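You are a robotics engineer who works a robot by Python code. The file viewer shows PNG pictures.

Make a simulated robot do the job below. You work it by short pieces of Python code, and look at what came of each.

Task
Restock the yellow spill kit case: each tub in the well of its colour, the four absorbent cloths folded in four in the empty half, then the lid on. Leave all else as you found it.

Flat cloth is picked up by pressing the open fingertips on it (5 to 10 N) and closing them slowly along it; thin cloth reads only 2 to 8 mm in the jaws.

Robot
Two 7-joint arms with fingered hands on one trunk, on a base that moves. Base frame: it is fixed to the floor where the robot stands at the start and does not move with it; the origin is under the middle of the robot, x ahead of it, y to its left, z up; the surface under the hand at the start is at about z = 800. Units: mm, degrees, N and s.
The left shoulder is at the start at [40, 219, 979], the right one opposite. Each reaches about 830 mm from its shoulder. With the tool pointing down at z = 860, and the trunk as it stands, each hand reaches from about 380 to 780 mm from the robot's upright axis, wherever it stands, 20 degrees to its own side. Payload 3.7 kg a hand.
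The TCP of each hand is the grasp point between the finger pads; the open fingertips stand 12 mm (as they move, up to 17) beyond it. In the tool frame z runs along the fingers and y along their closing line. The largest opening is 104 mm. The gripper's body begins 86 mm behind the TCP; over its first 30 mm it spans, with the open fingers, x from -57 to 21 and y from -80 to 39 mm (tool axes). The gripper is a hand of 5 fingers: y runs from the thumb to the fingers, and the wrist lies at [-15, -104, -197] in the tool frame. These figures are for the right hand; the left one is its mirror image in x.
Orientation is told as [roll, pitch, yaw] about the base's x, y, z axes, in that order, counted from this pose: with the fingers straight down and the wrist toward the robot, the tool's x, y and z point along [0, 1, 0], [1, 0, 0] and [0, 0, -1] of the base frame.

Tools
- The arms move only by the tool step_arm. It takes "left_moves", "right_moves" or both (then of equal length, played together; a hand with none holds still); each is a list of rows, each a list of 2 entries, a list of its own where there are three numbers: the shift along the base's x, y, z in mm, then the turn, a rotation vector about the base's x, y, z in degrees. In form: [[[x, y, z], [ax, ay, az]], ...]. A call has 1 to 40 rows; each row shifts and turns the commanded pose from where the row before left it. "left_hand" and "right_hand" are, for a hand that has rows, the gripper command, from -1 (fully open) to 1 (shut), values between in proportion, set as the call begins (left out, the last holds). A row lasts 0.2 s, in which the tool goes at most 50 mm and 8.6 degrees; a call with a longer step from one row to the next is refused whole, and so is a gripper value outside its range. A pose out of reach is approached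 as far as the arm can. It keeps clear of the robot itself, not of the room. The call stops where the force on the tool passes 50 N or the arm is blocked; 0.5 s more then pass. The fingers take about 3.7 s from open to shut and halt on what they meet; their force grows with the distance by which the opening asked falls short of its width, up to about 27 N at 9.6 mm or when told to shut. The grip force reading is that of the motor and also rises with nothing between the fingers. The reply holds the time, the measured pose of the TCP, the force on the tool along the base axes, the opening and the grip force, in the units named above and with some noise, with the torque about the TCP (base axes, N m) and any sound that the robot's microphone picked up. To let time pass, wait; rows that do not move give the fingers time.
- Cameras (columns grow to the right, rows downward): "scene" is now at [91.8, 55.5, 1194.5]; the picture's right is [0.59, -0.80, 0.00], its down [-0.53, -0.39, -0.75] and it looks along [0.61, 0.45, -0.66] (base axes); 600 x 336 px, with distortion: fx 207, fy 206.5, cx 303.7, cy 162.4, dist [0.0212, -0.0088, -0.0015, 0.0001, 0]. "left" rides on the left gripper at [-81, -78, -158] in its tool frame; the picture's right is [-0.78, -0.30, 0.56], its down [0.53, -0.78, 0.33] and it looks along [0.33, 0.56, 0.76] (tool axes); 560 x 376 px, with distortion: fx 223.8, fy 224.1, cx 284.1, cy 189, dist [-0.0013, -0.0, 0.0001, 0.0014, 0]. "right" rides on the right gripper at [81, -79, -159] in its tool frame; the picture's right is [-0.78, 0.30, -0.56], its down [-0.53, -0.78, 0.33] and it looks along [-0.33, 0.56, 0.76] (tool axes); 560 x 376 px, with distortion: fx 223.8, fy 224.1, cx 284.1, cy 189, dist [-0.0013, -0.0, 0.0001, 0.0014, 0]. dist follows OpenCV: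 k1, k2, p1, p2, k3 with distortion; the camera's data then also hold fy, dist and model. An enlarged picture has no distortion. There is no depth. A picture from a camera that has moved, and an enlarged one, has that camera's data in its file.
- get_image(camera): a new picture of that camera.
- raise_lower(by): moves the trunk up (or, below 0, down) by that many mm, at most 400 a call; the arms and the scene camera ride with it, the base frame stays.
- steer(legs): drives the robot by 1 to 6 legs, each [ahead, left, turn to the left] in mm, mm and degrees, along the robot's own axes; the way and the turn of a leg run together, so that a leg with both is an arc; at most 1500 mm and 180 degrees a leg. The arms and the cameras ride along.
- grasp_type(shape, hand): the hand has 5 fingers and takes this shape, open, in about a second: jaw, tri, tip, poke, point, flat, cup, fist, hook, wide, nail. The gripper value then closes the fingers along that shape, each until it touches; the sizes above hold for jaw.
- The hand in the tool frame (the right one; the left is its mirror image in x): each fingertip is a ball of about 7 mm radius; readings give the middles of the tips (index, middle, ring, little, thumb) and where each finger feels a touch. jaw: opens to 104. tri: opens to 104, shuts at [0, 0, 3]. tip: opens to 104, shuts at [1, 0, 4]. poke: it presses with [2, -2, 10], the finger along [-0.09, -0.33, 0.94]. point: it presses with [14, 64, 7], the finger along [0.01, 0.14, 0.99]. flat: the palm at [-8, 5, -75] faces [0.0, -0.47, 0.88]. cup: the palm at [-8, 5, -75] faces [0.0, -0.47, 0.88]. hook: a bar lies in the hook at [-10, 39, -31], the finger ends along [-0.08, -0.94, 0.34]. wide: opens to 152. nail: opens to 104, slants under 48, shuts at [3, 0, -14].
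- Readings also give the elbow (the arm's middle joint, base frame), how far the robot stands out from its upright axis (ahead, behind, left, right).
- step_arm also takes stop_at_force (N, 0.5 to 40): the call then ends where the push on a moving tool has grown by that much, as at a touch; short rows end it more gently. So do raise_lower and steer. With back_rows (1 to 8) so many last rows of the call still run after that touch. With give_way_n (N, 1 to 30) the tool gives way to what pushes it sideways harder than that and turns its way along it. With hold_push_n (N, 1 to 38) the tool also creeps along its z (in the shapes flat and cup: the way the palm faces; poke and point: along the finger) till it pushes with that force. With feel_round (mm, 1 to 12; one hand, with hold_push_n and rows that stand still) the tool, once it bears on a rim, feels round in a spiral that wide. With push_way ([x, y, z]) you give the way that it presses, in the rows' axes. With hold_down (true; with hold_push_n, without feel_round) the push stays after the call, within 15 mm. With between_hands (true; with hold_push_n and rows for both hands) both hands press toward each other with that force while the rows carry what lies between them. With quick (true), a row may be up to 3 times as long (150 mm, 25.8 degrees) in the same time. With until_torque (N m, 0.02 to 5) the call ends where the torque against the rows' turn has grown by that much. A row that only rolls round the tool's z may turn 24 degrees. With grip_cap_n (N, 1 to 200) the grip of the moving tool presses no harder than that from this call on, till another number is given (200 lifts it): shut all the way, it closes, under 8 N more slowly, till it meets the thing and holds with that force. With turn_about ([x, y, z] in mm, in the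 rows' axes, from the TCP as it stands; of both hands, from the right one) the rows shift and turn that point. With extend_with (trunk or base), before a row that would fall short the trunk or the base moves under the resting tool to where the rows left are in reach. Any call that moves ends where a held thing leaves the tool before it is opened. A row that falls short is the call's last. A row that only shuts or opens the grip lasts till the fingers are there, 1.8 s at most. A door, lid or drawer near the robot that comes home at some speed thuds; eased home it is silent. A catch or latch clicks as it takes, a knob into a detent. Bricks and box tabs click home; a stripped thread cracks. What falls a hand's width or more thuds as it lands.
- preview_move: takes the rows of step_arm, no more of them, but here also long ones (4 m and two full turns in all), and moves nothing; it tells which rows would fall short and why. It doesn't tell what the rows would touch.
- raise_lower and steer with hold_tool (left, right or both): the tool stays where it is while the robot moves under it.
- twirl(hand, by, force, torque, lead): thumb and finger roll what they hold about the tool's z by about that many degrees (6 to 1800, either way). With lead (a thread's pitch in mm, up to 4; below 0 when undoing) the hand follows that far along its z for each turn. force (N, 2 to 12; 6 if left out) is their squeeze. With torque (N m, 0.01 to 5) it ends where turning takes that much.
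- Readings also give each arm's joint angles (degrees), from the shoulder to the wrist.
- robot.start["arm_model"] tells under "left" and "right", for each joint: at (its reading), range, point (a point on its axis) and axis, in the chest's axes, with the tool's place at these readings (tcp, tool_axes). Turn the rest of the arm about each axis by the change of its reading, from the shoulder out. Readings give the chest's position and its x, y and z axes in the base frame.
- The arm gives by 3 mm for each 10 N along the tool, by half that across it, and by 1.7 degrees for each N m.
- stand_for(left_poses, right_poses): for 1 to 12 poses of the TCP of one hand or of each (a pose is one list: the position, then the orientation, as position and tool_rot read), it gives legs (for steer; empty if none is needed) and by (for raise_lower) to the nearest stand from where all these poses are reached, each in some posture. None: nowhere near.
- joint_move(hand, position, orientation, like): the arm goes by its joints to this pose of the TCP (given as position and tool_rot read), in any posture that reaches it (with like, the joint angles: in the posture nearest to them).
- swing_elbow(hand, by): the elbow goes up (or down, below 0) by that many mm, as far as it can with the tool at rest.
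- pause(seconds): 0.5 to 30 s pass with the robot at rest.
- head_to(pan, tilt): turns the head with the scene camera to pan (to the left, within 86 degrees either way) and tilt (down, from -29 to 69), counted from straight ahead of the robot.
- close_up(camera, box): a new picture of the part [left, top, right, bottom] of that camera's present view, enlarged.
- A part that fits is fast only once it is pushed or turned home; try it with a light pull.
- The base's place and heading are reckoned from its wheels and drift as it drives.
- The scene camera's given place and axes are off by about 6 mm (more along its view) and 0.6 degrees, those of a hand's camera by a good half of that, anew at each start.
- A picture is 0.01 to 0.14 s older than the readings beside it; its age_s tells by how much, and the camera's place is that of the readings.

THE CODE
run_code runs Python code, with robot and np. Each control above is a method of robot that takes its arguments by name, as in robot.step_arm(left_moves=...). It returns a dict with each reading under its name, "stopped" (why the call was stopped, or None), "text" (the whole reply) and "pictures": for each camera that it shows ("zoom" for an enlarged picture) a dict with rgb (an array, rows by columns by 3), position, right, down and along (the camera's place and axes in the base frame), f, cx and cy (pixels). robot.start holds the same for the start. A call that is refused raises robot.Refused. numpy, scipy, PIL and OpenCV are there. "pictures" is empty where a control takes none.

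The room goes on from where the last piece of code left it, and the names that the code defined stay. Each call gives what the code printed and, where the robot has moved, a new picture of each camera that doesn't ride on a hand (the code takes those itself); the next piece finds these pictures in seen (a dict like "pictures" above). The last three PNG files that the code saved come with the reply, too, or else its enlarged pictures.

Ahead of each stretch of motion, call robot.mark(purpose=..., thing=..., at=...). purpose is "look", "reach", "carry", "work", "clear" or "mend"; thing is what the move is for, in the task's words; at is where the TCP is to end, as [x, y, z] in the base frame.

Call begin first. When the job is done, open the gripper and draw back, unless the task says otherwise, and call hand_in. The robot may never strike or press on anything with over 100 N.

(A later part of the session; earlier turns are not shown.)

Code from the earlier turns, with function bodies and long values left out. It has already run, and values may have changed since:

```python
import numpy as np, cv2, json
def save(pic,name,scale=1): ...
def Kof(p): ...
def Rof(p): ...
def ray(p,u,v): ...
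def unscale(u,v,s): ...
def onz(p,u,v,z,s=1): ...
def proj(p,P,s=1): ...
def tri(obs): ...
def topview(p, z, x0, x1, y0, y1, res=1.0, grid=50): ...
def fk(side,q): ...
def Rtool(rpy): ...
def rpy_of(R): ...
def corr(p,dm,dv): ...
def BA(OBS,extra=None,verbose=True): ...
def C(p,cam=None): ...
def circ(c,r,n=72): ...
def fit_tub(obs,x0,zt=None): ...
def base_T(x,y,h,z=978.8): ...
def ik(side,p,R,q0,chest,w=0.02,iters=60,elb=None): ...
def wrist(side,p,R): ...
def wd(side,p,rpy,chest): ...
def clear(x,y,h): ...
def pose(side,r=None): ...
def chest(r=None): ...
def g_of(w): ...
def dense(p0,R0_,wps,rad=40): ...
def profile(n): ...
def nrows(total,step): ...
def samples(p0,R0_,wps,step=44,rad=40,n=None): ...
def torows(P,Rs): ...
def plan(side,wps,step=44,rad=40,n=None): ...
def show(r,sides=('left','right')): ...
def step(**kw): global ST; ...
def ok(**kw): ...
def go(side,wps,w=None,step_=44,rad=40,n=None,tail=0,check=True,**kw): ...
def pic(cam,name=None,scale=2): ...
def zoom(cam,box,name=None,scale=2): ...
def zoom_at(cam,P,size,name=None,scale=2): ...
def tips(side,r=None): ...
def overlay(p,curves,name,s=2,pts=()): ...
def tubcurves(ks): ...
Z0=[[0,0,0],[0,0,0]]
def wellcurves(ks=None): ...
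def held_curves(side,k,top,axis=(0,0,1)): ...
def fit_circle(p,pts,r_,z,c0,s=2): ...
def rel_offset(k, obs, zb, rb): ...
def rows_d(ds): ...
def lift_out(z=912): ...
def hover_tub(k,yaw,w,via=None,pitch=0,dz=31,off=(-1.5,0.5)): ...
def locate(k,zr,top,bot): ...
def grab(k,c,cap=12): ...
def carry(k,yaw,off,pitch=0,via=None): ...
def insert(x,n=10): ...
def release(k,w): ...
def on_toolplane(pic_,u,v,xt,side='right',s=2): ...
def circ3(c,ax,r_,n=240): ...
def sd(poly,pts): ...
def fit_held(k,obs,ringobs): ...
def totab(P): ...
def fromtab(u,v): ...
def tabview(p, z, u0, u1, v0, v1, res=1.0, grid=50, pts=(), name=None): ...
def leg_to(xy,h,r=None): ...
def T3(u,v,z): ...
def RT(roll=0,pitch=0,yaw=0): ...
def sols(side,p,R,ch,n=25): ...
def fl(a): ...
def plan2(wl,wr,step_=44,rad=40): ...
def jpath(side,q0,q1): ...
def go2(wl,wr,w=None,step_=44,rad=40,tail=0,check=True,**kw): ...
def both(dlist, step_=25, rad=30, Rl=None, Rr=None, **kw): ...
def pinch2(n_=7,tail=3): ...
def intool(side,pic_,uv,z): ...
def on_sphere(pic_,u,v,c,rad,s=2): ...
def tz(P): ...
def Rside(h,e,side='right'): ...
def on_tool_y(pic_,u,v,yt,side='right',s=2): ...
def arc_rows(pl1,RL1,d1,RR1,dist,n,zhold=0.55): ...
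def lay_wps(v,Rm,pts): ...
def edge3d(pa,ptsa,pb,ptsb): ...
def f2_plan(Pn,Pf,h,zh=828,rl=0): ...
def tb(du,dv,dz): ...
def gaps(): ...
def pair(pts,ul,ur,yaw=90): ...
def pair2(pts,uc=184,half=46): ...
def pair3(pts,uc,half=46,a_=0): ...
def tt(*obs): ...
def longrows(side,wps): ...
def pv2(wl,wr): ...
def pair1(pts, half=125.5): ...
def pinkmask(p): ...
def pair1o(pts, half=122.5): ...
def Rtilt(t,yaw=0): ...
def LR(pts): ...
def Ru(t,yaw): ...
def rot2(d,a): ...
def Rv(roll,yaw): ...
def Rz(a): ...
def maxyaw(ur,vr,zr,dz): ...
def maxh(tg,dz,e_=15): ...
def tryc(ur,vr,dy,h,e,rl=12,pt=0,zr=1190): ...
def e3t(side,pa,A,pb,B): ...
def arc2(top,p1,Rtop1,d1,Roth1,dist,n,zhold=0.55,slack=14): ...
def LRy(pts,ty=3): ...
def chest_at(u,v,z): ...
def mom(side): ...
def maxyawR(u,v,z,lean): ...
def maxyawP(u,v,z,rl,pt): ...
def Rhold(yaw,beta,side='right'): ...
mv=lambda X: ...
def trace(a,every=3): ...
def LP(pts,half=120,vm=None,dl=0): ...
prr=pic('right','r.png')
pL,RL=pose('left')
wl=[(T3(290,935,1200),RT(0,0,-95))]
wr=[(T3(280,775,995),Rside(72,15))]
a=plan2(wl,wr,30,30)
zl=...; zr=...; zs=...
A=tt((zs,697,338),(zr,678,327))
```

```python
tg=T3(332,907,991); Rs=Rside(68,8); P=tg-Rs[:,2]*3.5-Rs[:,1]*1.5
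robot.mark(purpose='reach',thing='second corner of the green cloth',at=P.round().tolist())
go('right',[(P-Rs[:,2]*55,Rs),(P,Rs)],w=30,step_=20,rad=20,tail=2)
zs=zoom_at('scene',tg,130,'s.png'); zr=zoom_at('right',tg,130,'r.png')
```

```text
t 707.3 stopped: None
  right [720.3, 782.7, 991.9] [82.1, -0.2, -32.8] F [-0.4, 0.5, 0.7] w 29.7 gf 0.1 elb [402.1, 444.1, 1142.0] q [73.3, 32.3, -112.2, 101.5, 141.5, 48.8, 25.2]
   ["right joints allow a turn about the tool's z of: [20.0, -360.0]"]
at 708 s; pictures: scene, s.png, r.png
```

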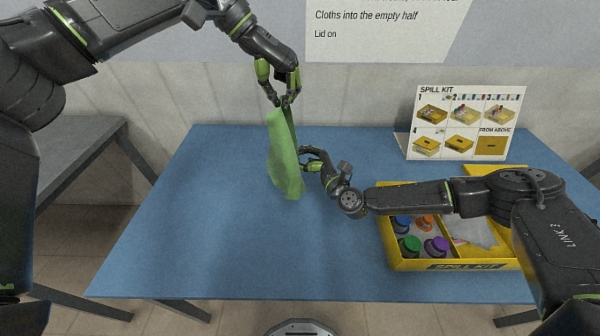

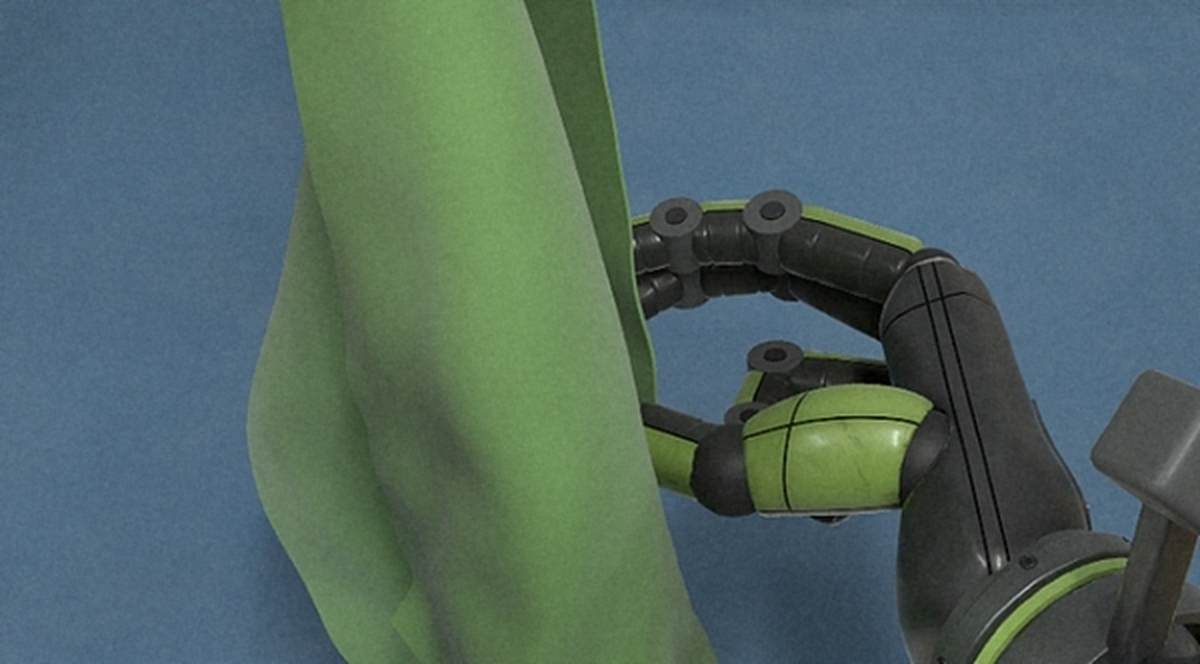

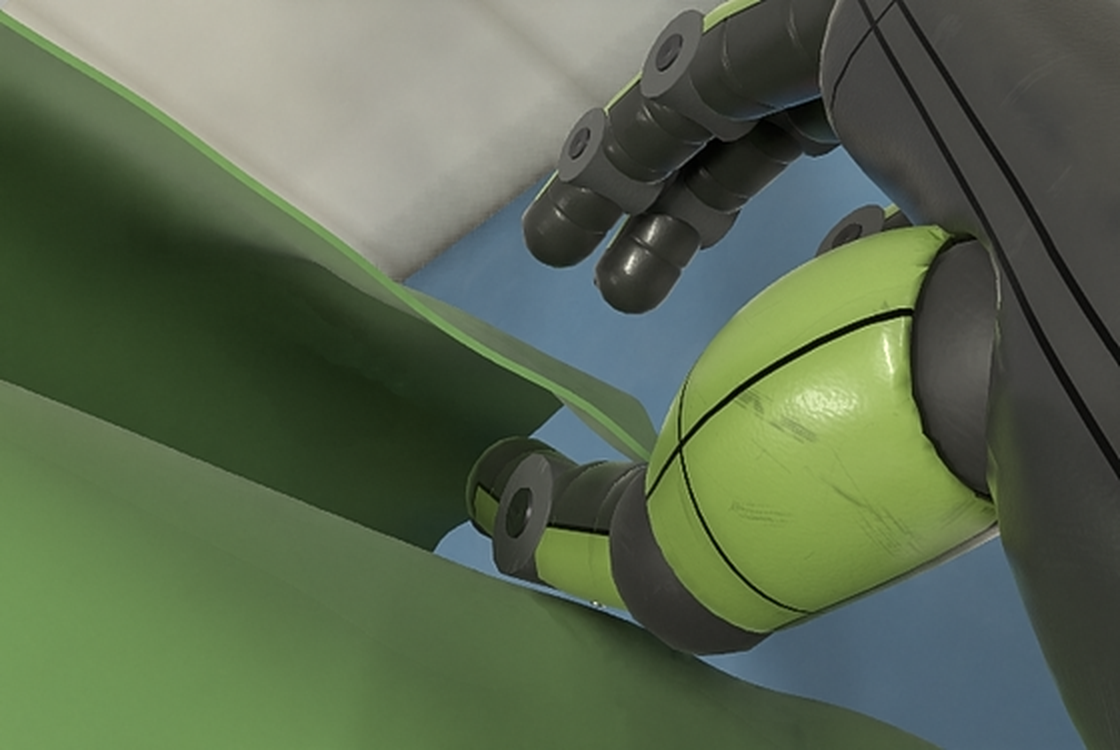

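```python
step(right_moves=[Z0]*2,right_hand=1,grip_cap_n=12); gaps()
zr=zoom_at('right',tg,130,'r.png')
pL,RL=pose('left'); pR,RR=pose('right'); print(np.linalg.norm(pL-pR))
# plan: right goes up as holder, left comes down beside it
pr1=T3(320,850,1200); pl1=T3(270,985,1075); d1=pr1-pl1; print(np.linalg.norm(d1))
a=arc2('left',pl1,RT(0,0,-15),d1,RT(0,0,35),np.linalg.norm(d1),20,zhold=0.25,slack=6)
trace(a); print(ok(**a))
```

```text
t 710.6 stopped: None
  right [720.3, 782.8, 992.0] [82.2, -0.2, -32.7] F [-0.3, 0.3, 1.4] w 0.0 gf 12.0 elb [402.1, 444.1, 1142.0] q [73.3, 32.3, -112.2, 101.5, 141.5, 48.8, 25.2]
   ["right joints allow a turn about the tool's z of: [20.0, -360.0]"]
{'left': (np.float64(13.0), 14.7, [[-7.9, 9.1, 4.6], [8.5, 6.5, 3.2], [-2.1, -5.2, 1.6]]), 'right': (np.float64(9.4), 12.0, [[10.5, 0.5, 3.2], [-9.8, 3.0, 5.2], [-2.5, -7.7, 3.4]])}
214.2729334283731
190.6567596493762
0 L [ 289.  937. 1199.] R [332. 896. 994.] d 214 min 197
3 L [ 286.  945. 1191.] R [ 352.  848. 1016.] d 211 min 205
6 L [ 283.  953. 1180.] R [ 365.  810. 1055.] d 207 min 207
9 L [ 280.  961. 1156.] R [ 368.  789. 1093.] d 203 min 203
12 L [ 277.  968. 1124.] R [ 362.  789. 1127.] d 199 min 191
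15 L [ 273.  976. 1095.] R [ 346.  808. 1161.] d 195 min 171
18 L [ 270.  984. 1076.] R [ 324.  843. 1195.] d 191 min 144
19 L [ 270.  985. 1075.] R [ 320.  850. 1200.] d 191 min 142
max step [(np.float64(11.1), np.float64(4.3)), (np.float64(20.0), np.float64(5.2))]
True
at 711 s; pictures: scene, r.png
```

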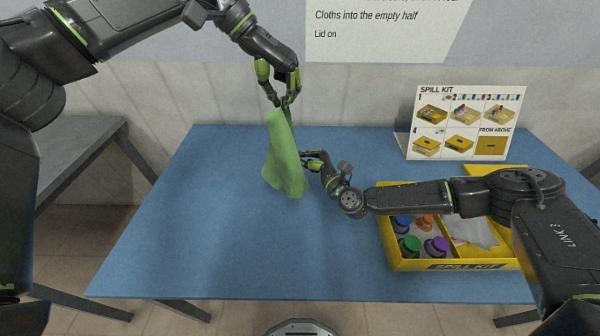

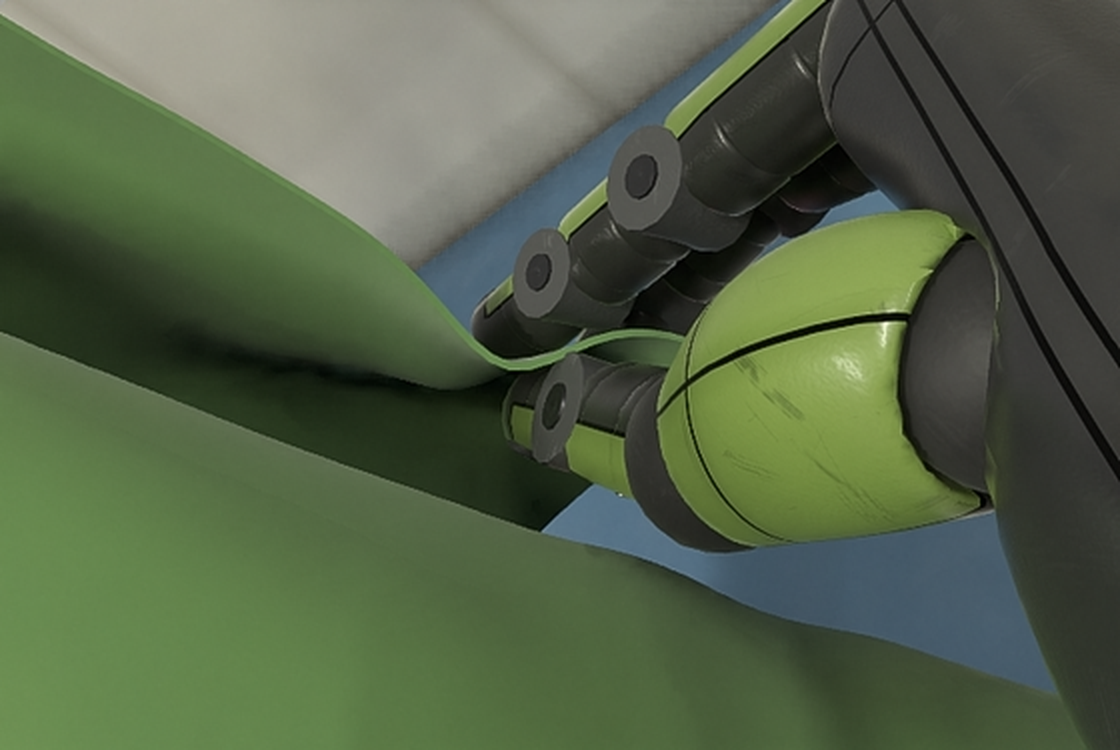

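```python
robot.mark(purpose='work',thing='green absorbent cloth',at=pr1.round().tolist())
step(**a); g=gaps()
zs0=zoom_at('scene',T3(300,915,1030),420,'s0.png')
assert g['right'][0]>5
robot.mark(purpose='reach',thing='first corner of the green cloth',at=T3(300,920,980).round().tolist())
wl=[(T3(260,1015,1085),RT(0,0,-15)),(T3(250,1030,1000),Rside(-58,15,'left'))]
wr=[(T3(322,850,1200),RT(0,0,38)),(T3(325,850,1200),Rhold(65,35))]
b=plan2(wl,wr,40,30)
for k in b: b[k]=[Z0]*3+b[k]
trace(b)
if ok(**b):
    step(**b,left_hand=g_of(32)); ST=robot.pause(seconds=0.8); gaps()
    zs=zoom_at('scene',T3(325,850,1010),330,'s.png'); pl=pic('left','l.png')
```

```text
t 716.0 stopped: None
  left [676.8, 871.9, 1079.3] [0.0, -0.7, -26.1] F [-1.0, -5.5, 5.5] w 3.2 gf 15.0 elb [507.0, 1198.1, 1375.9] q [125.5, 35.0, -124.0, 114.8, 73.6, -50.1, 72.1]
  right [701.5, 733.0, 1197.4] [0.0, 0.2, 23.8] F [0.0, 5.8, -5.2] w 0.0 gf 11.9 elb [376.0, 501.2, 1425.0] q [132.7, 22.0, -121.7, 87.2, 116.5, -47.0, 22.6]
   ["left joints allow a turn about the tool's z of: [190.0, -100.0]", "right joints allow a turn about the tool's z of: [90.0, -90.0]"]
{'left': (np.float64(13.7), 15.0, [[-7.8, 7.7, 4.2], [8.9, 8.7, 2.9], [0.7, -5.5, 2.6]]), 'right': (np.float64(9.0), 11.9, [[11.4, 3.3, 3.8], [-9.8, 3.0, 5.2], [-0.1, -5.9, 2.7]])}
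0 L [ 269.  983. 1079.] R [ 320.  851. 1197.] d 184 min 136
3 L [ 264. 1000. 1082.] R [ 321.  851. 1199.] d 197 min 144
6 L [ 258. 1018. 1069.] R [ 323.  850. 1200.] d 223 min 170
9 L [ 256. 1021. 1049.] R [ 323.  850. 1200.] d 238 min 203
12 L [ 253. 1025. 1029.] R [ 324.  850. 1200.] d 255 min 244
15 L [ 251. 1028. 1009.] R [ 325.  850. 1200.] d 272 min 272
17 L [ 250. 1030. 1000.] R [ 325.  850. 1200.] d 279 min 279
max step [(np.float64(17.7), np.float64(6.8)), (np.float64(2.1), np.float64(3.5))]
t 722.9 stopped: None
  left [665.8, 922.2, 996.0] [-74.9, 0.6, 20.5] F [-3.8, 0.0, 0.4] w 32.4 gf 0.0 elb [388.2, 1331.9, 1098.0] q [29.7, 64.1, -64.7, 126.3, -30.3, -38.3, 171.9]
  right [706.2, 729.8, 1202.9] [-34.9, 0.2, 54.2] F [-0.2, 0.4, -0.2] w 0.0 gf 11.8 elb [358.0, 503.0, 1444.1] q [138.0, 22.0, -124.9, 100.8, 91.6, -36.2, 6.8]
   ["left joints allow a turn about the tool's z of: [30.0, -170.0]", "right joints allow a turn about the tool's z of: [0.0, -160.0]"]
{'left': (np.float64(47.9), 0.1, [[-8.2, 23.0, 3.3], [9.4, 24.2, 4.0], [-0.3, -24.3, 2.6]]), 'right': (np.float64(8.6), 12.5, [[11.0, 2.4, 3.7], [-9.8, 3.0, 5.2], [-1.0, -5.9, 2.7]])}
at 724 s; pictures: scene, s0.png, s.png, l.png
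```

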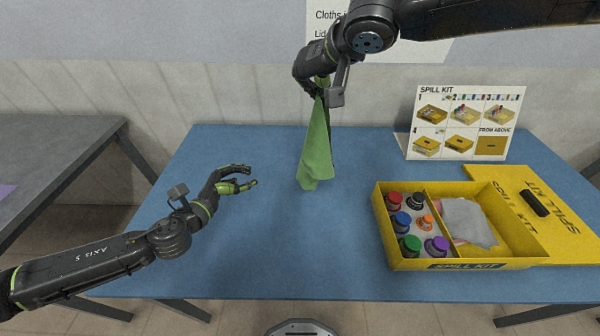

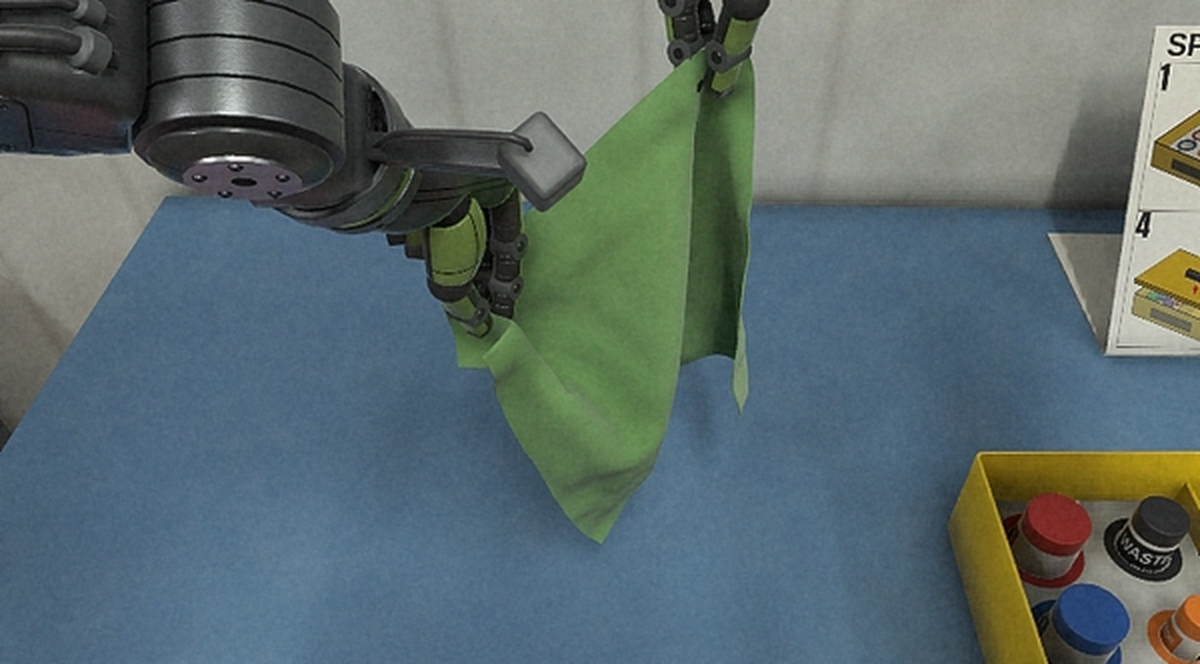

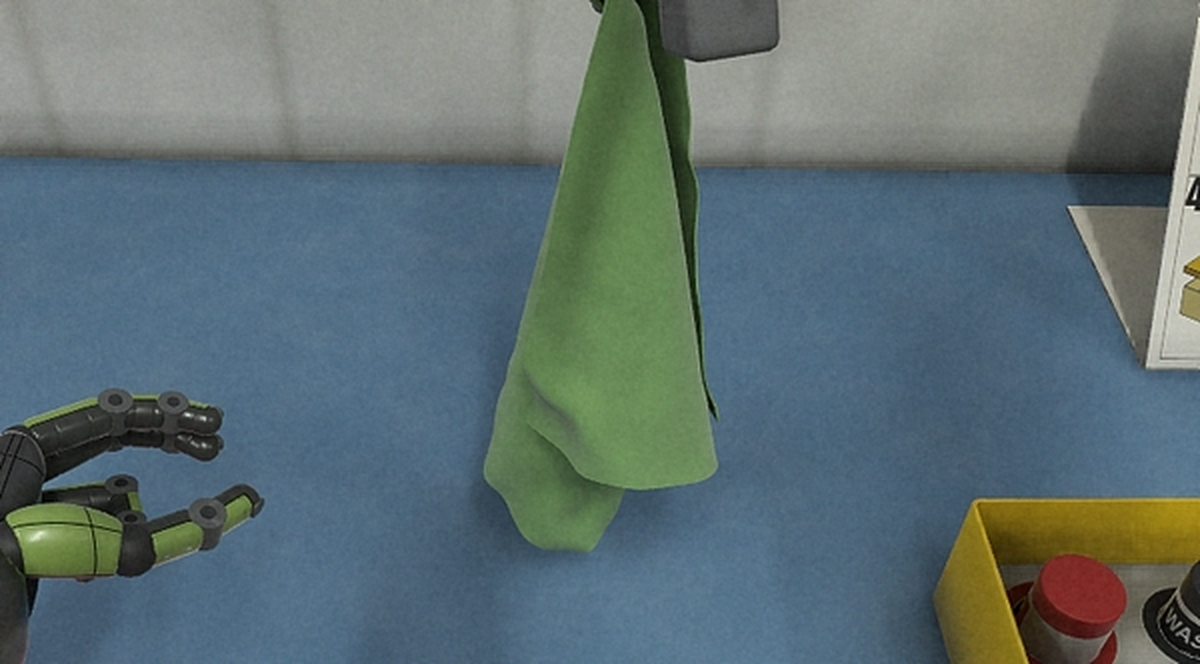

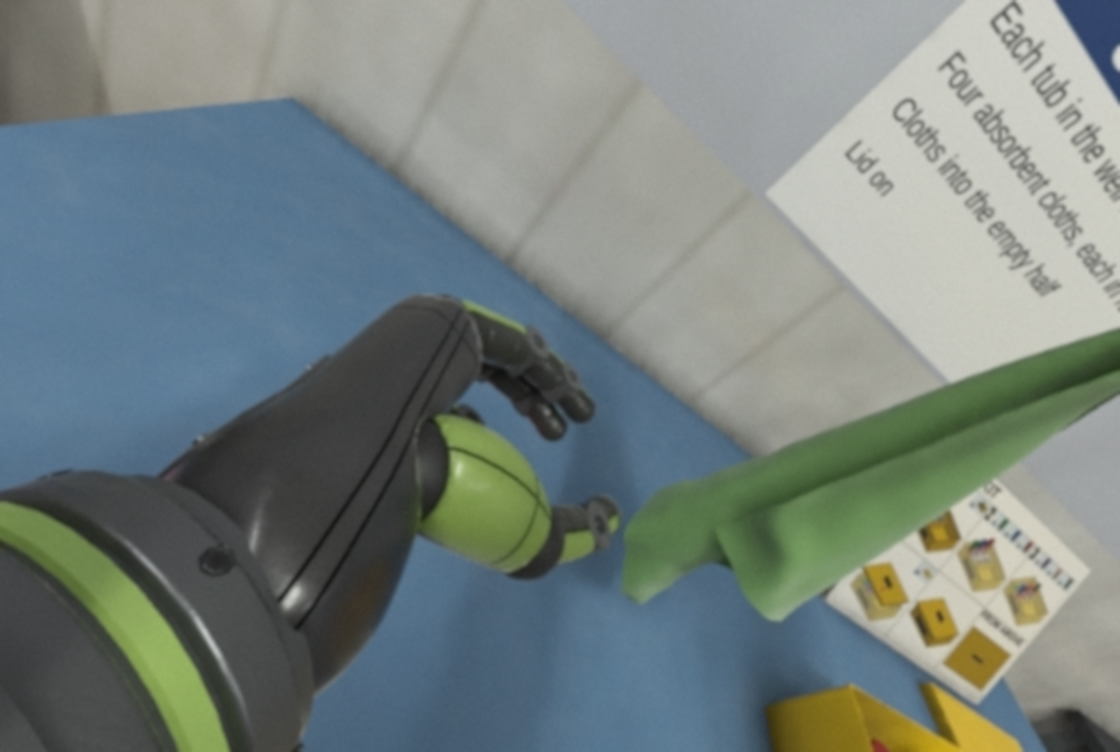

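```python
A=tt((zs,525,428),(pl,718,530)); print(np.linalg.norm(A-pose('right')[0]))
zs=zoom_at('scene',A,130,'s.png'); zl=zoom_at('left',A,180,'l.png'); zr=zoom_at('right',A,260,'r.png')
```

```text
[312. 888. 956.] [2.7, 2.7] in right tool [164.  31. 186.]
249.93309875996763
at 724 s; pictures: s.png, l.png, r.png
```

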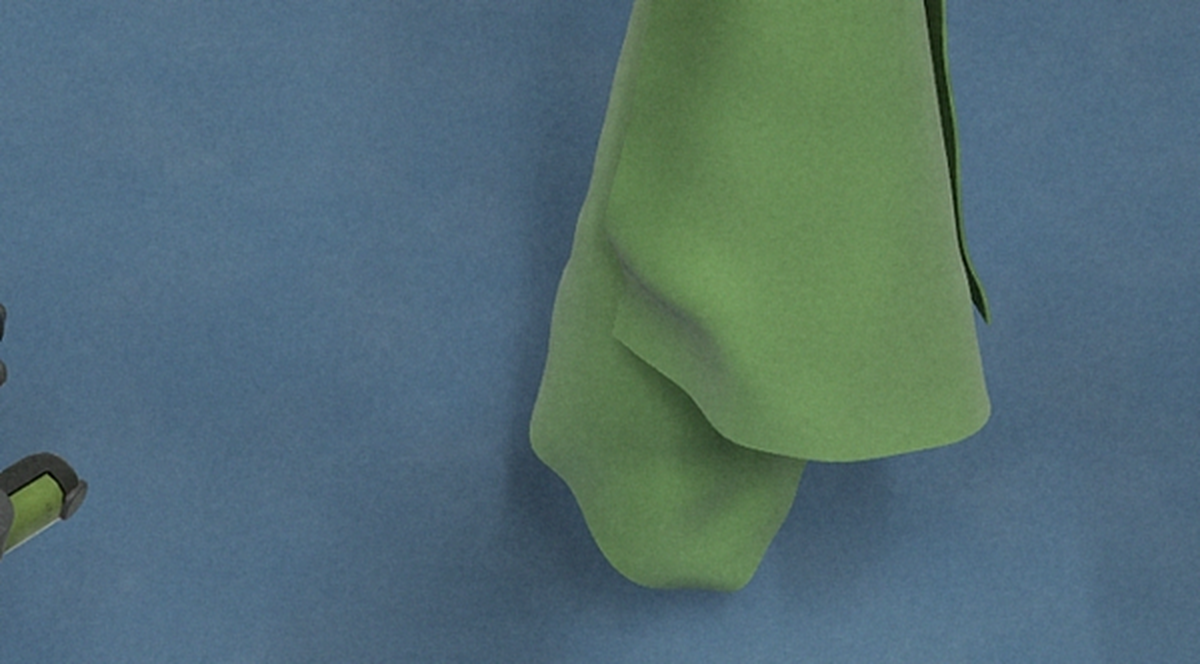

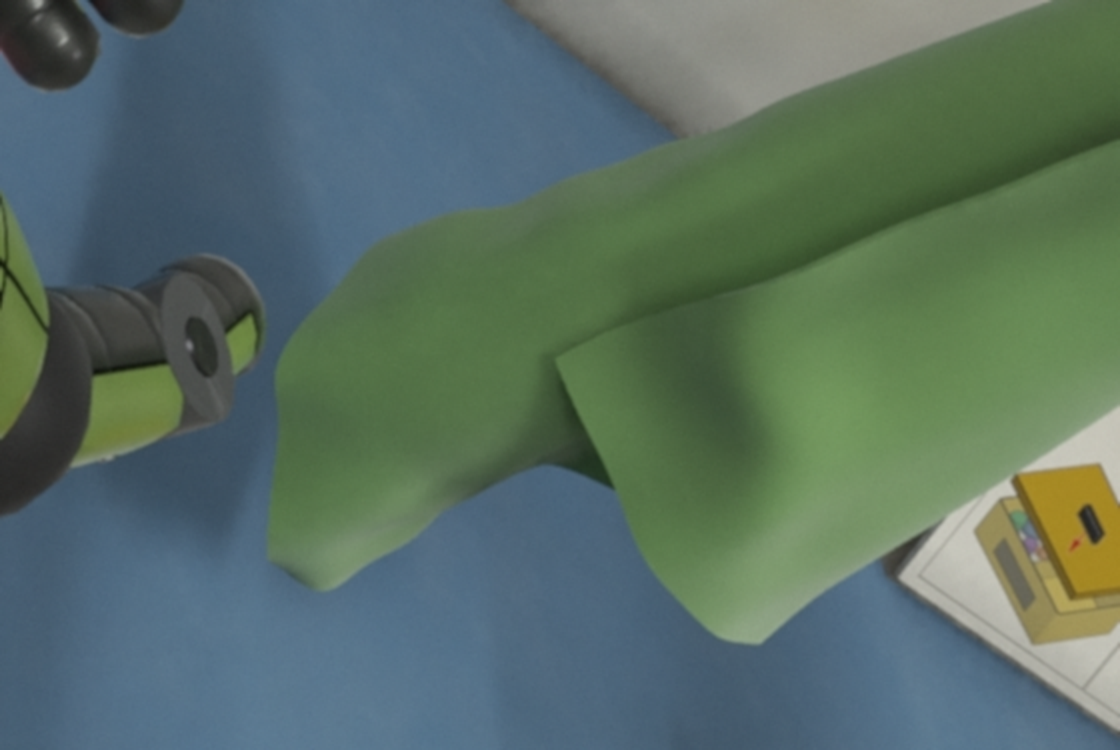

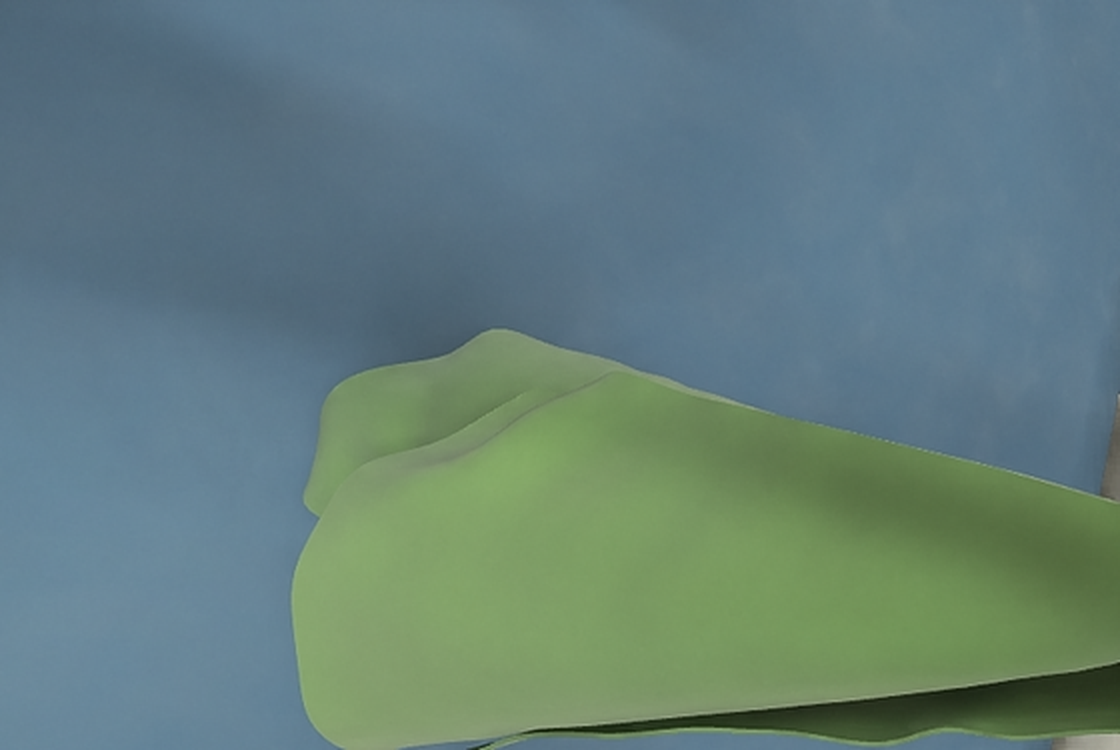

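```python
A=tt((zs,614,337),(zl,556,357),(zr,527,392))
print('bottom edge'); e3t('right',zs,[(650,363),(690,396),(725,438),(800,460),(900,453),(985,420)],zl,[(556,357),(585,425),(613,488),(650,565),(715,632),(760,643)])
print('bottom edge r'); e3t('right',zs,[(650,363),(690,396),(725,438),(800,460),(900,453),(985,420)],zr,[(527,392),(480,420),(430,445),(365,463),(320,517),(293,590),(303,700),(340,748)])
print('top edge'); e3t('right',zs,[(620,295),(607,235),(612,170),(630,60)],zl,[(556,357),(650,313),(750,287),(830,255),(950,205),(1119,138)])
print('middle sheet'); tt((zs,530,437),(zr,497,329),(zl,277,375)); tt((zs,742,588),(zr,305,500),(zl,325,590)); tt((zs,620,572),(zr,330,390),(zl,269,555))
e3t('right',zs,[(568,260),(590,180),(620,60)],zl,[(380,242),(450,213),(560,182),(690,138),(790,97),(1040,3)])
```

```text
[313. 885. 953.] [0.2, 5.6, 5.6] in right tool [164.  28. 191.]
bottom edge
[305. 875. 952.] 0.0 tool [167.  16. 189.]
[296. 865. 949.] 0.0 tool [172.   3. 189.]
[279. 856. 953.] 0.0 tool [179. -12. 180.]
[280. 837. 946.] 1.7 tool [176. -29. 190.]
[298. 808. 927.] 1.9 tool [164. -48. 222.]
[326. 779. 904.] 0.0 tool [146. -62. 263.]
bottom edge r
[299. 875. 958.] 0.0 tool [168.  13. 181.]
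[291. 865. 955.] 0.0 tool [172.   1. 182.]
[279. 856. 953.] 0.0 tool [179. -12. 180.]
[274. 837. 950.] 0.1 tool [178. -32. 184.]
[279. 811. 947.] 0.0 tool [167. -53. 195.]
[295. 787. 942.] 0.1 tool [150. -68. 214.]
top edge
[321. 883. 961.] 0.0 tool [153.  30. 188.]
[314. 887. 991.] 0.0 tool [142.  30. 159.]
[ 310.  885. 1018.] 0.0 tool [129.  27. 135.]
[ 309.  881. 1054.] 0.0 tool [108.  23. 106.]
middle sheet
[330. 909. 888.] [1.9, 4.5, 3.1] in right tool [197.  57. 246.]
[317. 846. 837.] [1.1, 4.8, 5.6] in right tool [214.  -5. 296.]
[307. 882. 856.] [1.4, 4.7, 3.4] in right tool [224.  23. 267.]
[365. 898. 927.] 0.0 tool [145.  62. 235.]
[359. 892. 965.] 0.0 tool [125.  54. 202.]
[ 354.  884. 1014.] 0.0 tool [ 98.  45. 162.]
at 724 s; pictures: none, as the robot has not moved
```

```python
pr0,Rr0=pose('right'); dy=37; newp=T3(335,870,1202)
A0=T3(311,886,955); tgt0=T3(296,872,976)
tg=newp+Rz(dy)@(tgt0-pr0); print(tz(tg).round())
Rs=Rside(-64,6,'left'); P=tg-Rs[:,2]*3.5+Rs[:,1]*4
robot.mark(purpose='reach',thing='first corner of the green cloth',at=P.round().tolist())
wl=[(P-Rs[:,2]*75,Rs)]; wr=[(newp,Rz(dy)@Rr0)]
pv2(wl+[(P,Rs)],wr*2)
a=plan2(wl,wr,24,40); print(len(a['left_moves']))
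if ok(**a):
    step(**a); ST=robot.pause(seconds=0.8); gaps()
    zs=zoom_at('scene',tg,130,'s.png'); zl=zoom_at('left',tg,170,'l.png'); zr=zoom_at('right',tg,230,'r.png')
```

```text
[298. 871. 975.]
every row is in reach
left fingertips at the last pose, as now bent (base frame): [[711.0, 762.0, 983.0], [711.0, 764.0, 966.0], [665.0, 815.0, 956.0], [663.0, 822.0, 946.0], [665.0, 752.0, 975.0]]
right fingertips at the last pose, as now bent (base frame): [[714.0, 750.0, 1192.0], [730.0, 751.0, 1203.0], [704.0, 743.0, 1269.0], [710.0, 742.0, 1281.0], [723.0, 742.0, 1200.0]]
11
t 727.1 stopped: None
  left [667.8, 832.6, 983.2] [-83.9, -0.2, 15.3] F [-4.2, 0.1, 0.5] w 32.4 gf 0.0 elb [363.0, 1248.9, 986.0] q [14.1, 39.6, -46.3, 115.3, -33.9, -25.7, 157.3]
  right [719.9, 747.1, 1201.7] [-34.8, -0.2, 91.5] F [-0.3, 0.5, -0.1] w 0.0 gf 11.6 elb [396.0, 452.1, 1345.9] q [115.4, 31.2, -100.7, 86.9, 122.6, -45.8, -64.0]
   ["left joints allow a turn about the tool's z of: [20.0, -180.0]", "right joints allow a turn about the tool's z of: [20.0, -130.0]"]
{'left': (np.float64(47.9), 0.1, [[-8.2, 23.0, 3.3], [9.4, 24.2, 4.0], [-0.3, -24.3, 2.6]]), 'right': (np.float64(7.9), 12.0, [[9.7, 1.0, 3.6], [-9.8, 3.0, 5.2], [-1.0, -5.9, 2.7]])}
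at 728 s; pictures: scene, s.png, l.png, r.png
```

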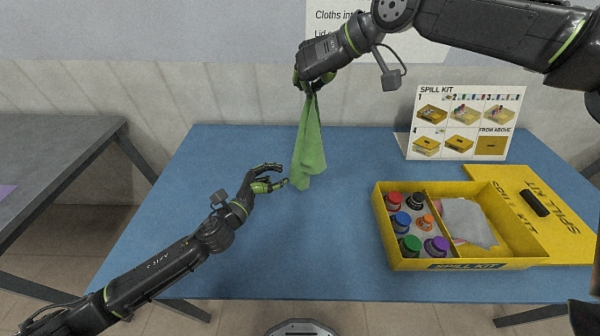

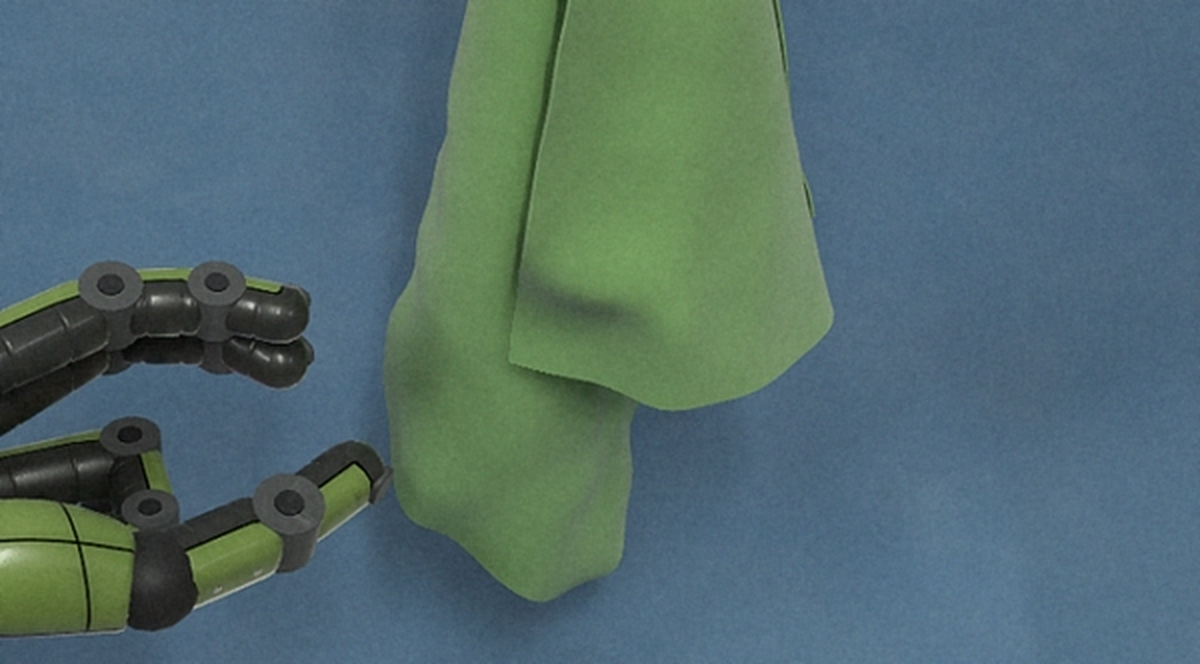

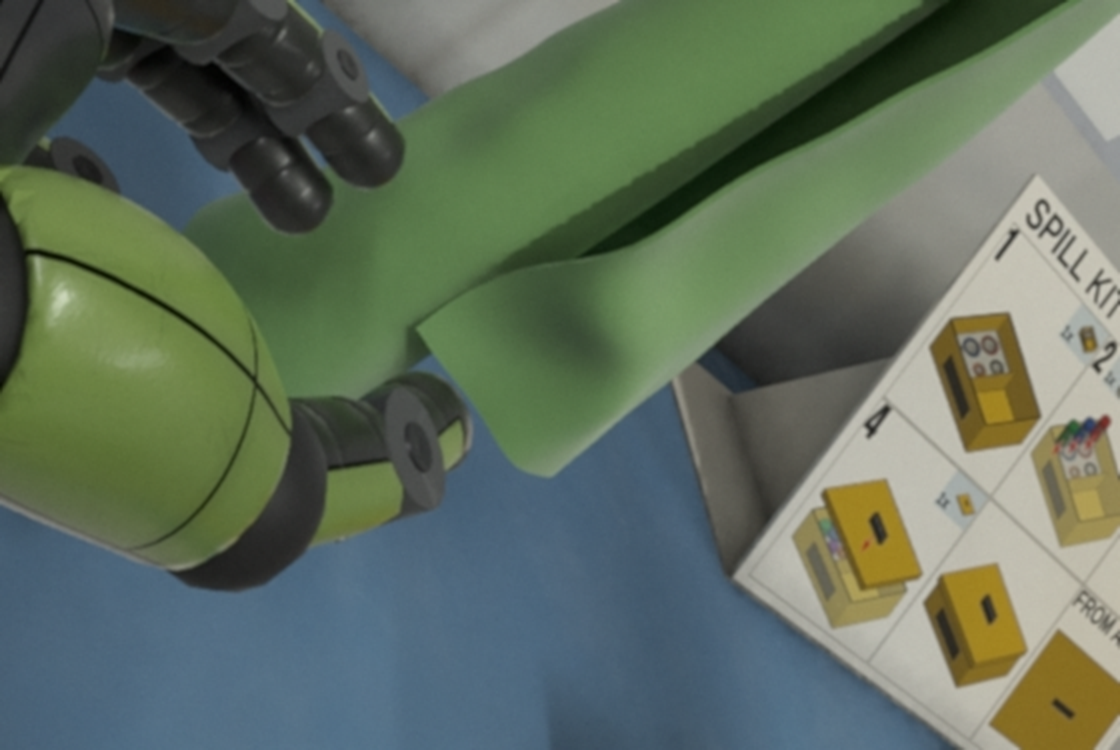

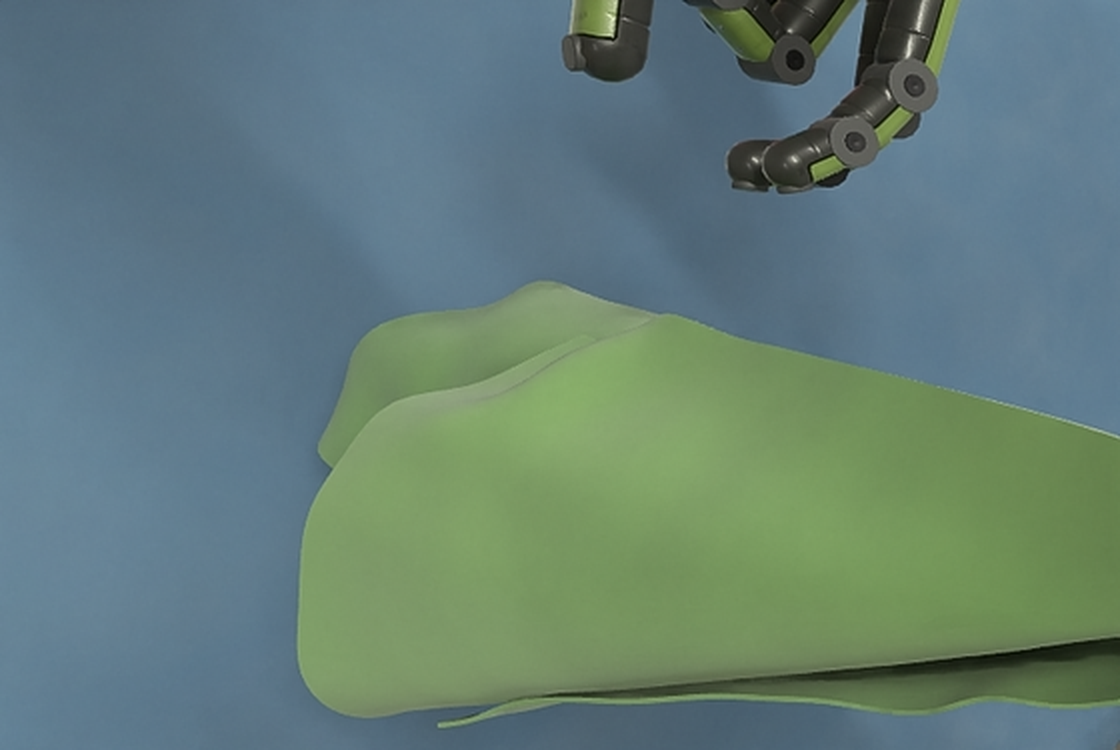

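```python
p,R=pose('left')
def tl(*obs):
    X,e=tri([(C(q_),u,v,2) for q_,u,v in obs]); print(tz(X).round(),e,'left tool',(R.T@(X-p)).round()); return X
A=tl((zs,510,361),(zl,416,326)); tl((zs,510,361),(zl,416,326),(zr,585,335))
print('top edge'); e3t('left',zs,[(513,320),(519,260),(535,170),(560,30)],zl,[(416,326),(460,295),(510,270),(580,259),(630,247),(690,210),(760,165),(900,95),(1060,3)])
print('bottom edge'); e3t('left',zs,[(550,373),(600,385),(640,405),(680,411)],zl,[(416,326),(440,365),(475,410),(510,460),(548,477)])
print('middle'); e3t('left',zs,[(386,350),(415,270),(440,160),(462,30)],zl,[(185,235),(230,197),(400,120),(500,68),(620,0)])
tl((zs,385,370),(zr,545,281))
f=np.array(ST['left_fingertips'])
for k in (0,1,4): X=p+R@f[k]; print(k,(proj(C(zs),X)[0]*2).round(),(proj(C(zl),X)[0]*2).round(),(proj(C(zr),X)[0]*2).round())
```

```text
[308. 895. 955.] [1.3, 1.3] left tool [22. 15. 64.]
[305. 894. 955.] [0.9, 3.6, 4.4] left tool [22. 12. 63.]
top edge
[311. 893. 965.] 0.0 tool [12. 17. 65.]
[303. 892. 996.] 0.0 tool [-19.   9.  59.]
[ 302.  888. 1029.] 0.0 tool [-52.   7.  59.]
[ 304.  882. 1070.] 0.1 tool [-94.   6.  61.]
bottom edge
[303. 884. 954.] 0.0 tool [22.  5. 71.]
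[301. 871. 952.] 0.0 tool [23. -2. 82.]
[295. 860. 951.] 0.0 tool [ 23. -12.  89.]
[293. 850. 953.] 1.4 tool [ 20. -18.  97.]
middle
[344. 930. 916.] 0.0 tool [63. 62. 52.]
[353. 922. 940.] 0.1 tool [38. 67. 61.]
[350. 913. 986.] 0.0 tool [-9. 61. 62.]
[ 351.  906. 1029.] 0.7 tool [-52.  59.  64.]
[296. 913. 946.] [17.5, 17.5] left tool [33. 12. 43.]
0 [284. 309.] [362. 154.] [814. 182.]
1 [283. 354.] [287. 199.] [779. 184.]
4 [354. 466.] [413. 426.] [638.  71.]
at 728 s; pictures: none, as the robot has not moved
```

```python
go('left',[(p+R@np.array([1,11,45]),R),(p+R@np.array([1,9,66]),R),(p+R@np.array([1,5,78]),R)],step_=16,rad=12,tail=2)
tg=pose('left')[0]
zs=zoom_at('scene',tg,110,'s.png'); zl=zoom_at('left',tg,130,'l.png'); zr=zoom_at('right',tg,160,'r.png')
```

```text
t 730.7 stopped: None
  left [693.3, 760.0, 973.5] [-83.9, -0.3, 15.2] F [-4.2, 0.1, 0.3] w 32.4 gf 0.0 elb [381.0, 1170.9, 953.9] q [18.7, 24.4, -46.7, 104.2, -29.3, -25.5, 145.0]
   ["left joints allow a turn about the tool's z of: [320.0, -130.0]"]
at 731 s; pictures: scene, s.png, l.png, r.png
```

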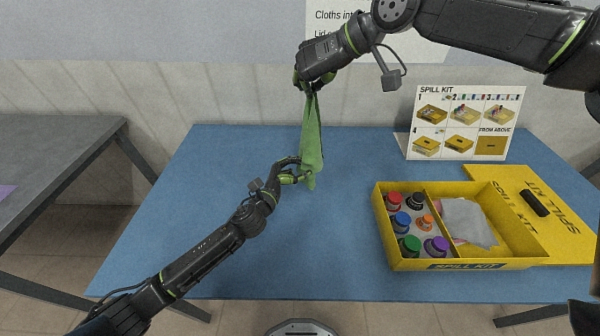

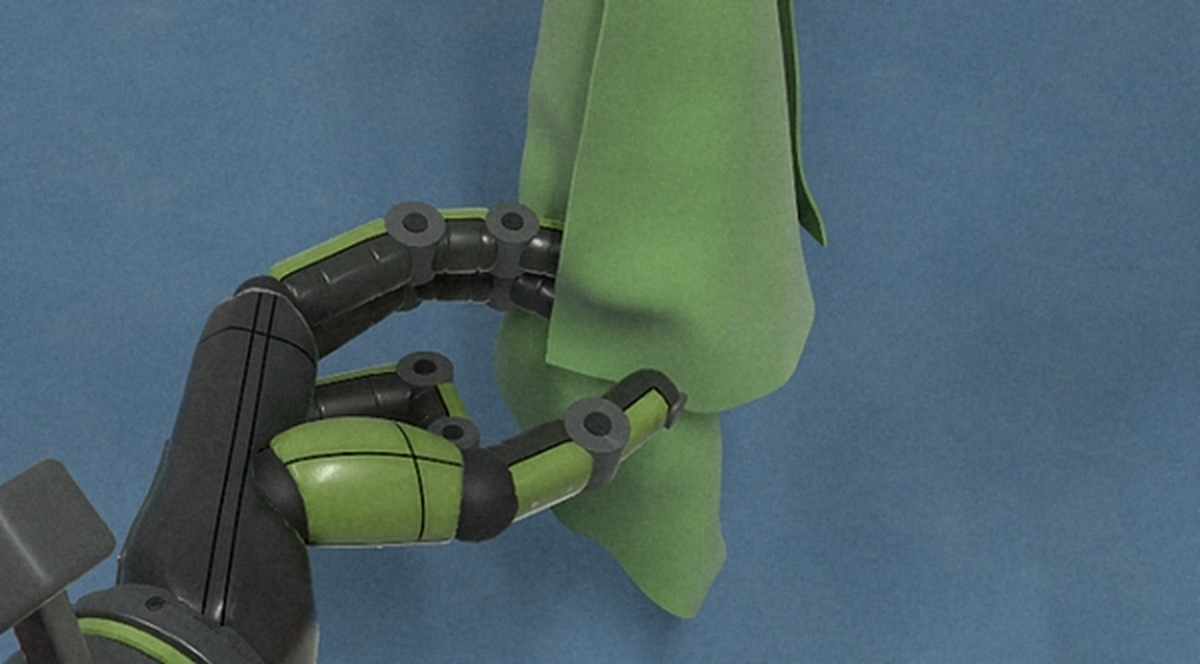

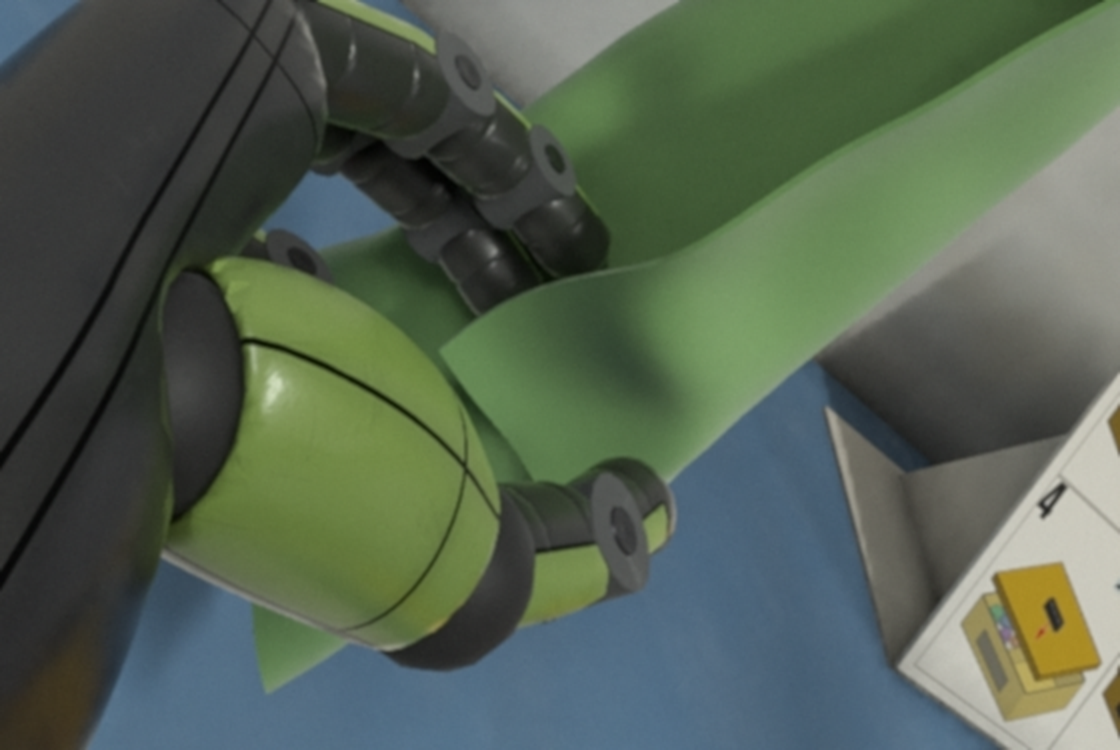

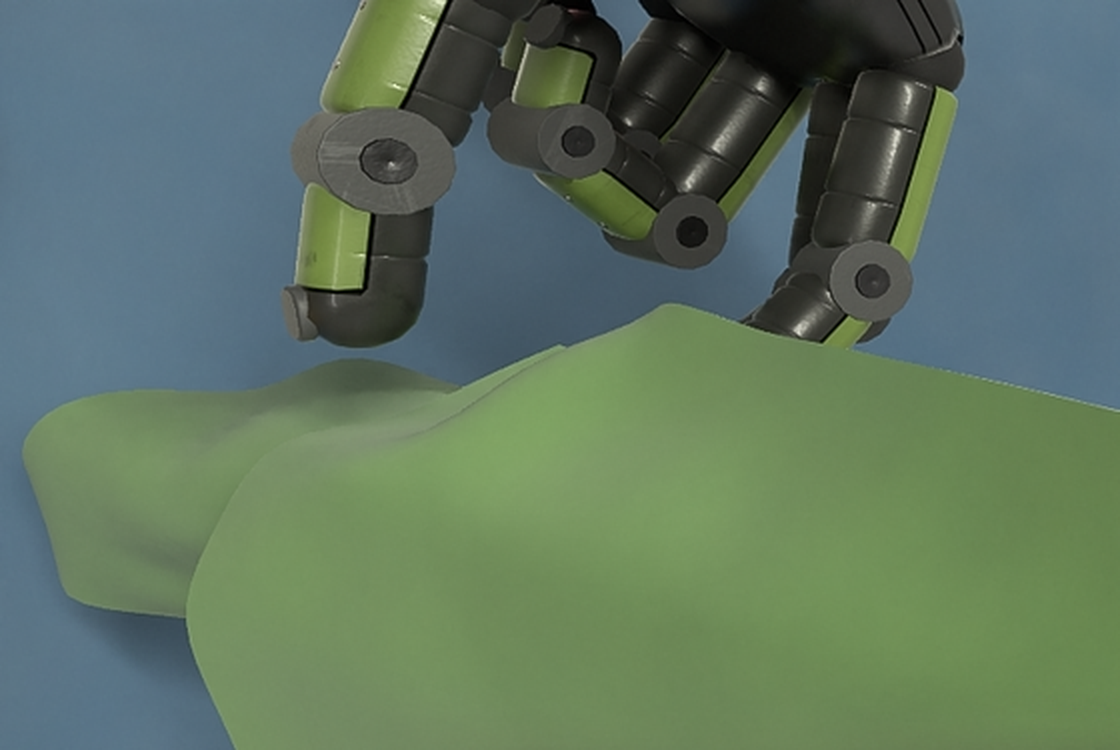

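```python
p,R=pose('left')
A=tl((zs,547,361),(zl,440,350)); tl((zs,547,361),(zl,440,350),(zr,562,345))
print('top edge'); e3t('left',zs,[(551,320),(557,270),(570,190),(590,80)],zl,[(440,350),(490,310),(540,284),(610,270),(680,252),(740,215),(820,160),(950,90),(1110,3)])
print('bottom edge'); e3t('left',zs,[(580,371),(615,381)],zl,[(440,350),(480,410),(530,480)])
```

```text
[313. 891. 957.] [1.0, 1.0] left tool [17. 12. -8.]
[311. 890. 957.] [0.9, 2.9, 3.7] left tool [18. 10. -8.]
top edge
[317. 889. 967.] 0.0 tool [ 7. 15. -6.]
[306. 888. 997.] 0.0 tool [-22.   5. -13.]
[ 303.  885. 1028.] 0.0 tool [-53.   1. -15.]
[ 302.  880. 1063.] 0.0 tool [-88.  -2. -15.]
bottom edge
[308. 882. 957.] 0.0 tool [17.  4. -3.]
[307. 872. 954.] 0.0 tool [19. -2.  6.]
at 731 s; pictures: none, as the robot has not moved
```

```python
d=R@np.array([-2,-3,7])
step(left_moves=[[(d*0.6).round(2).tolist(),[0,0,0]],[(d*0.4).round(2).tolist(),[0,0,0]],Z0],left_hand=1,grip_cap_n=12); gaps()
tg=pose('left')[0]; print(np.linalg.norm(tg-pose('right')[0]))
zs=zoom_at('scene',tg,110,'s.png'); zl=zoom_at('left',tg,130,'l.png')
```

```text
t 732.0 stopped: None
  left [691.7, 751.6, 974.7] [-83.9, -0.3, 15.2] F [-4.3, 0.1, 0.5] w 7.6 gf 0.1 elb [382.1, 1164.1, 952.2] q [19.0, 23.2, -47.1, 103.8, -29.4, -26.2, 144.4]
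   ["left joints allow a turn about the tool's z of: [310.0, -130.0]"]
{'left': (np.float64(23.1), 0.1, [[-7.4, 12.2, 4.8], [8.0, 9.2, 4.6], [-0.6, -12.4, 3.0]]), 'right': (np.float64(7.9), 12.7, [[9.7, 1.0, 3.6], [-9.8, 3.0, 5.2], [-1.0, -5.9, 2.7]])}
228.57438614157968
at 733 s; pictures: scene, s.png, l.png
```

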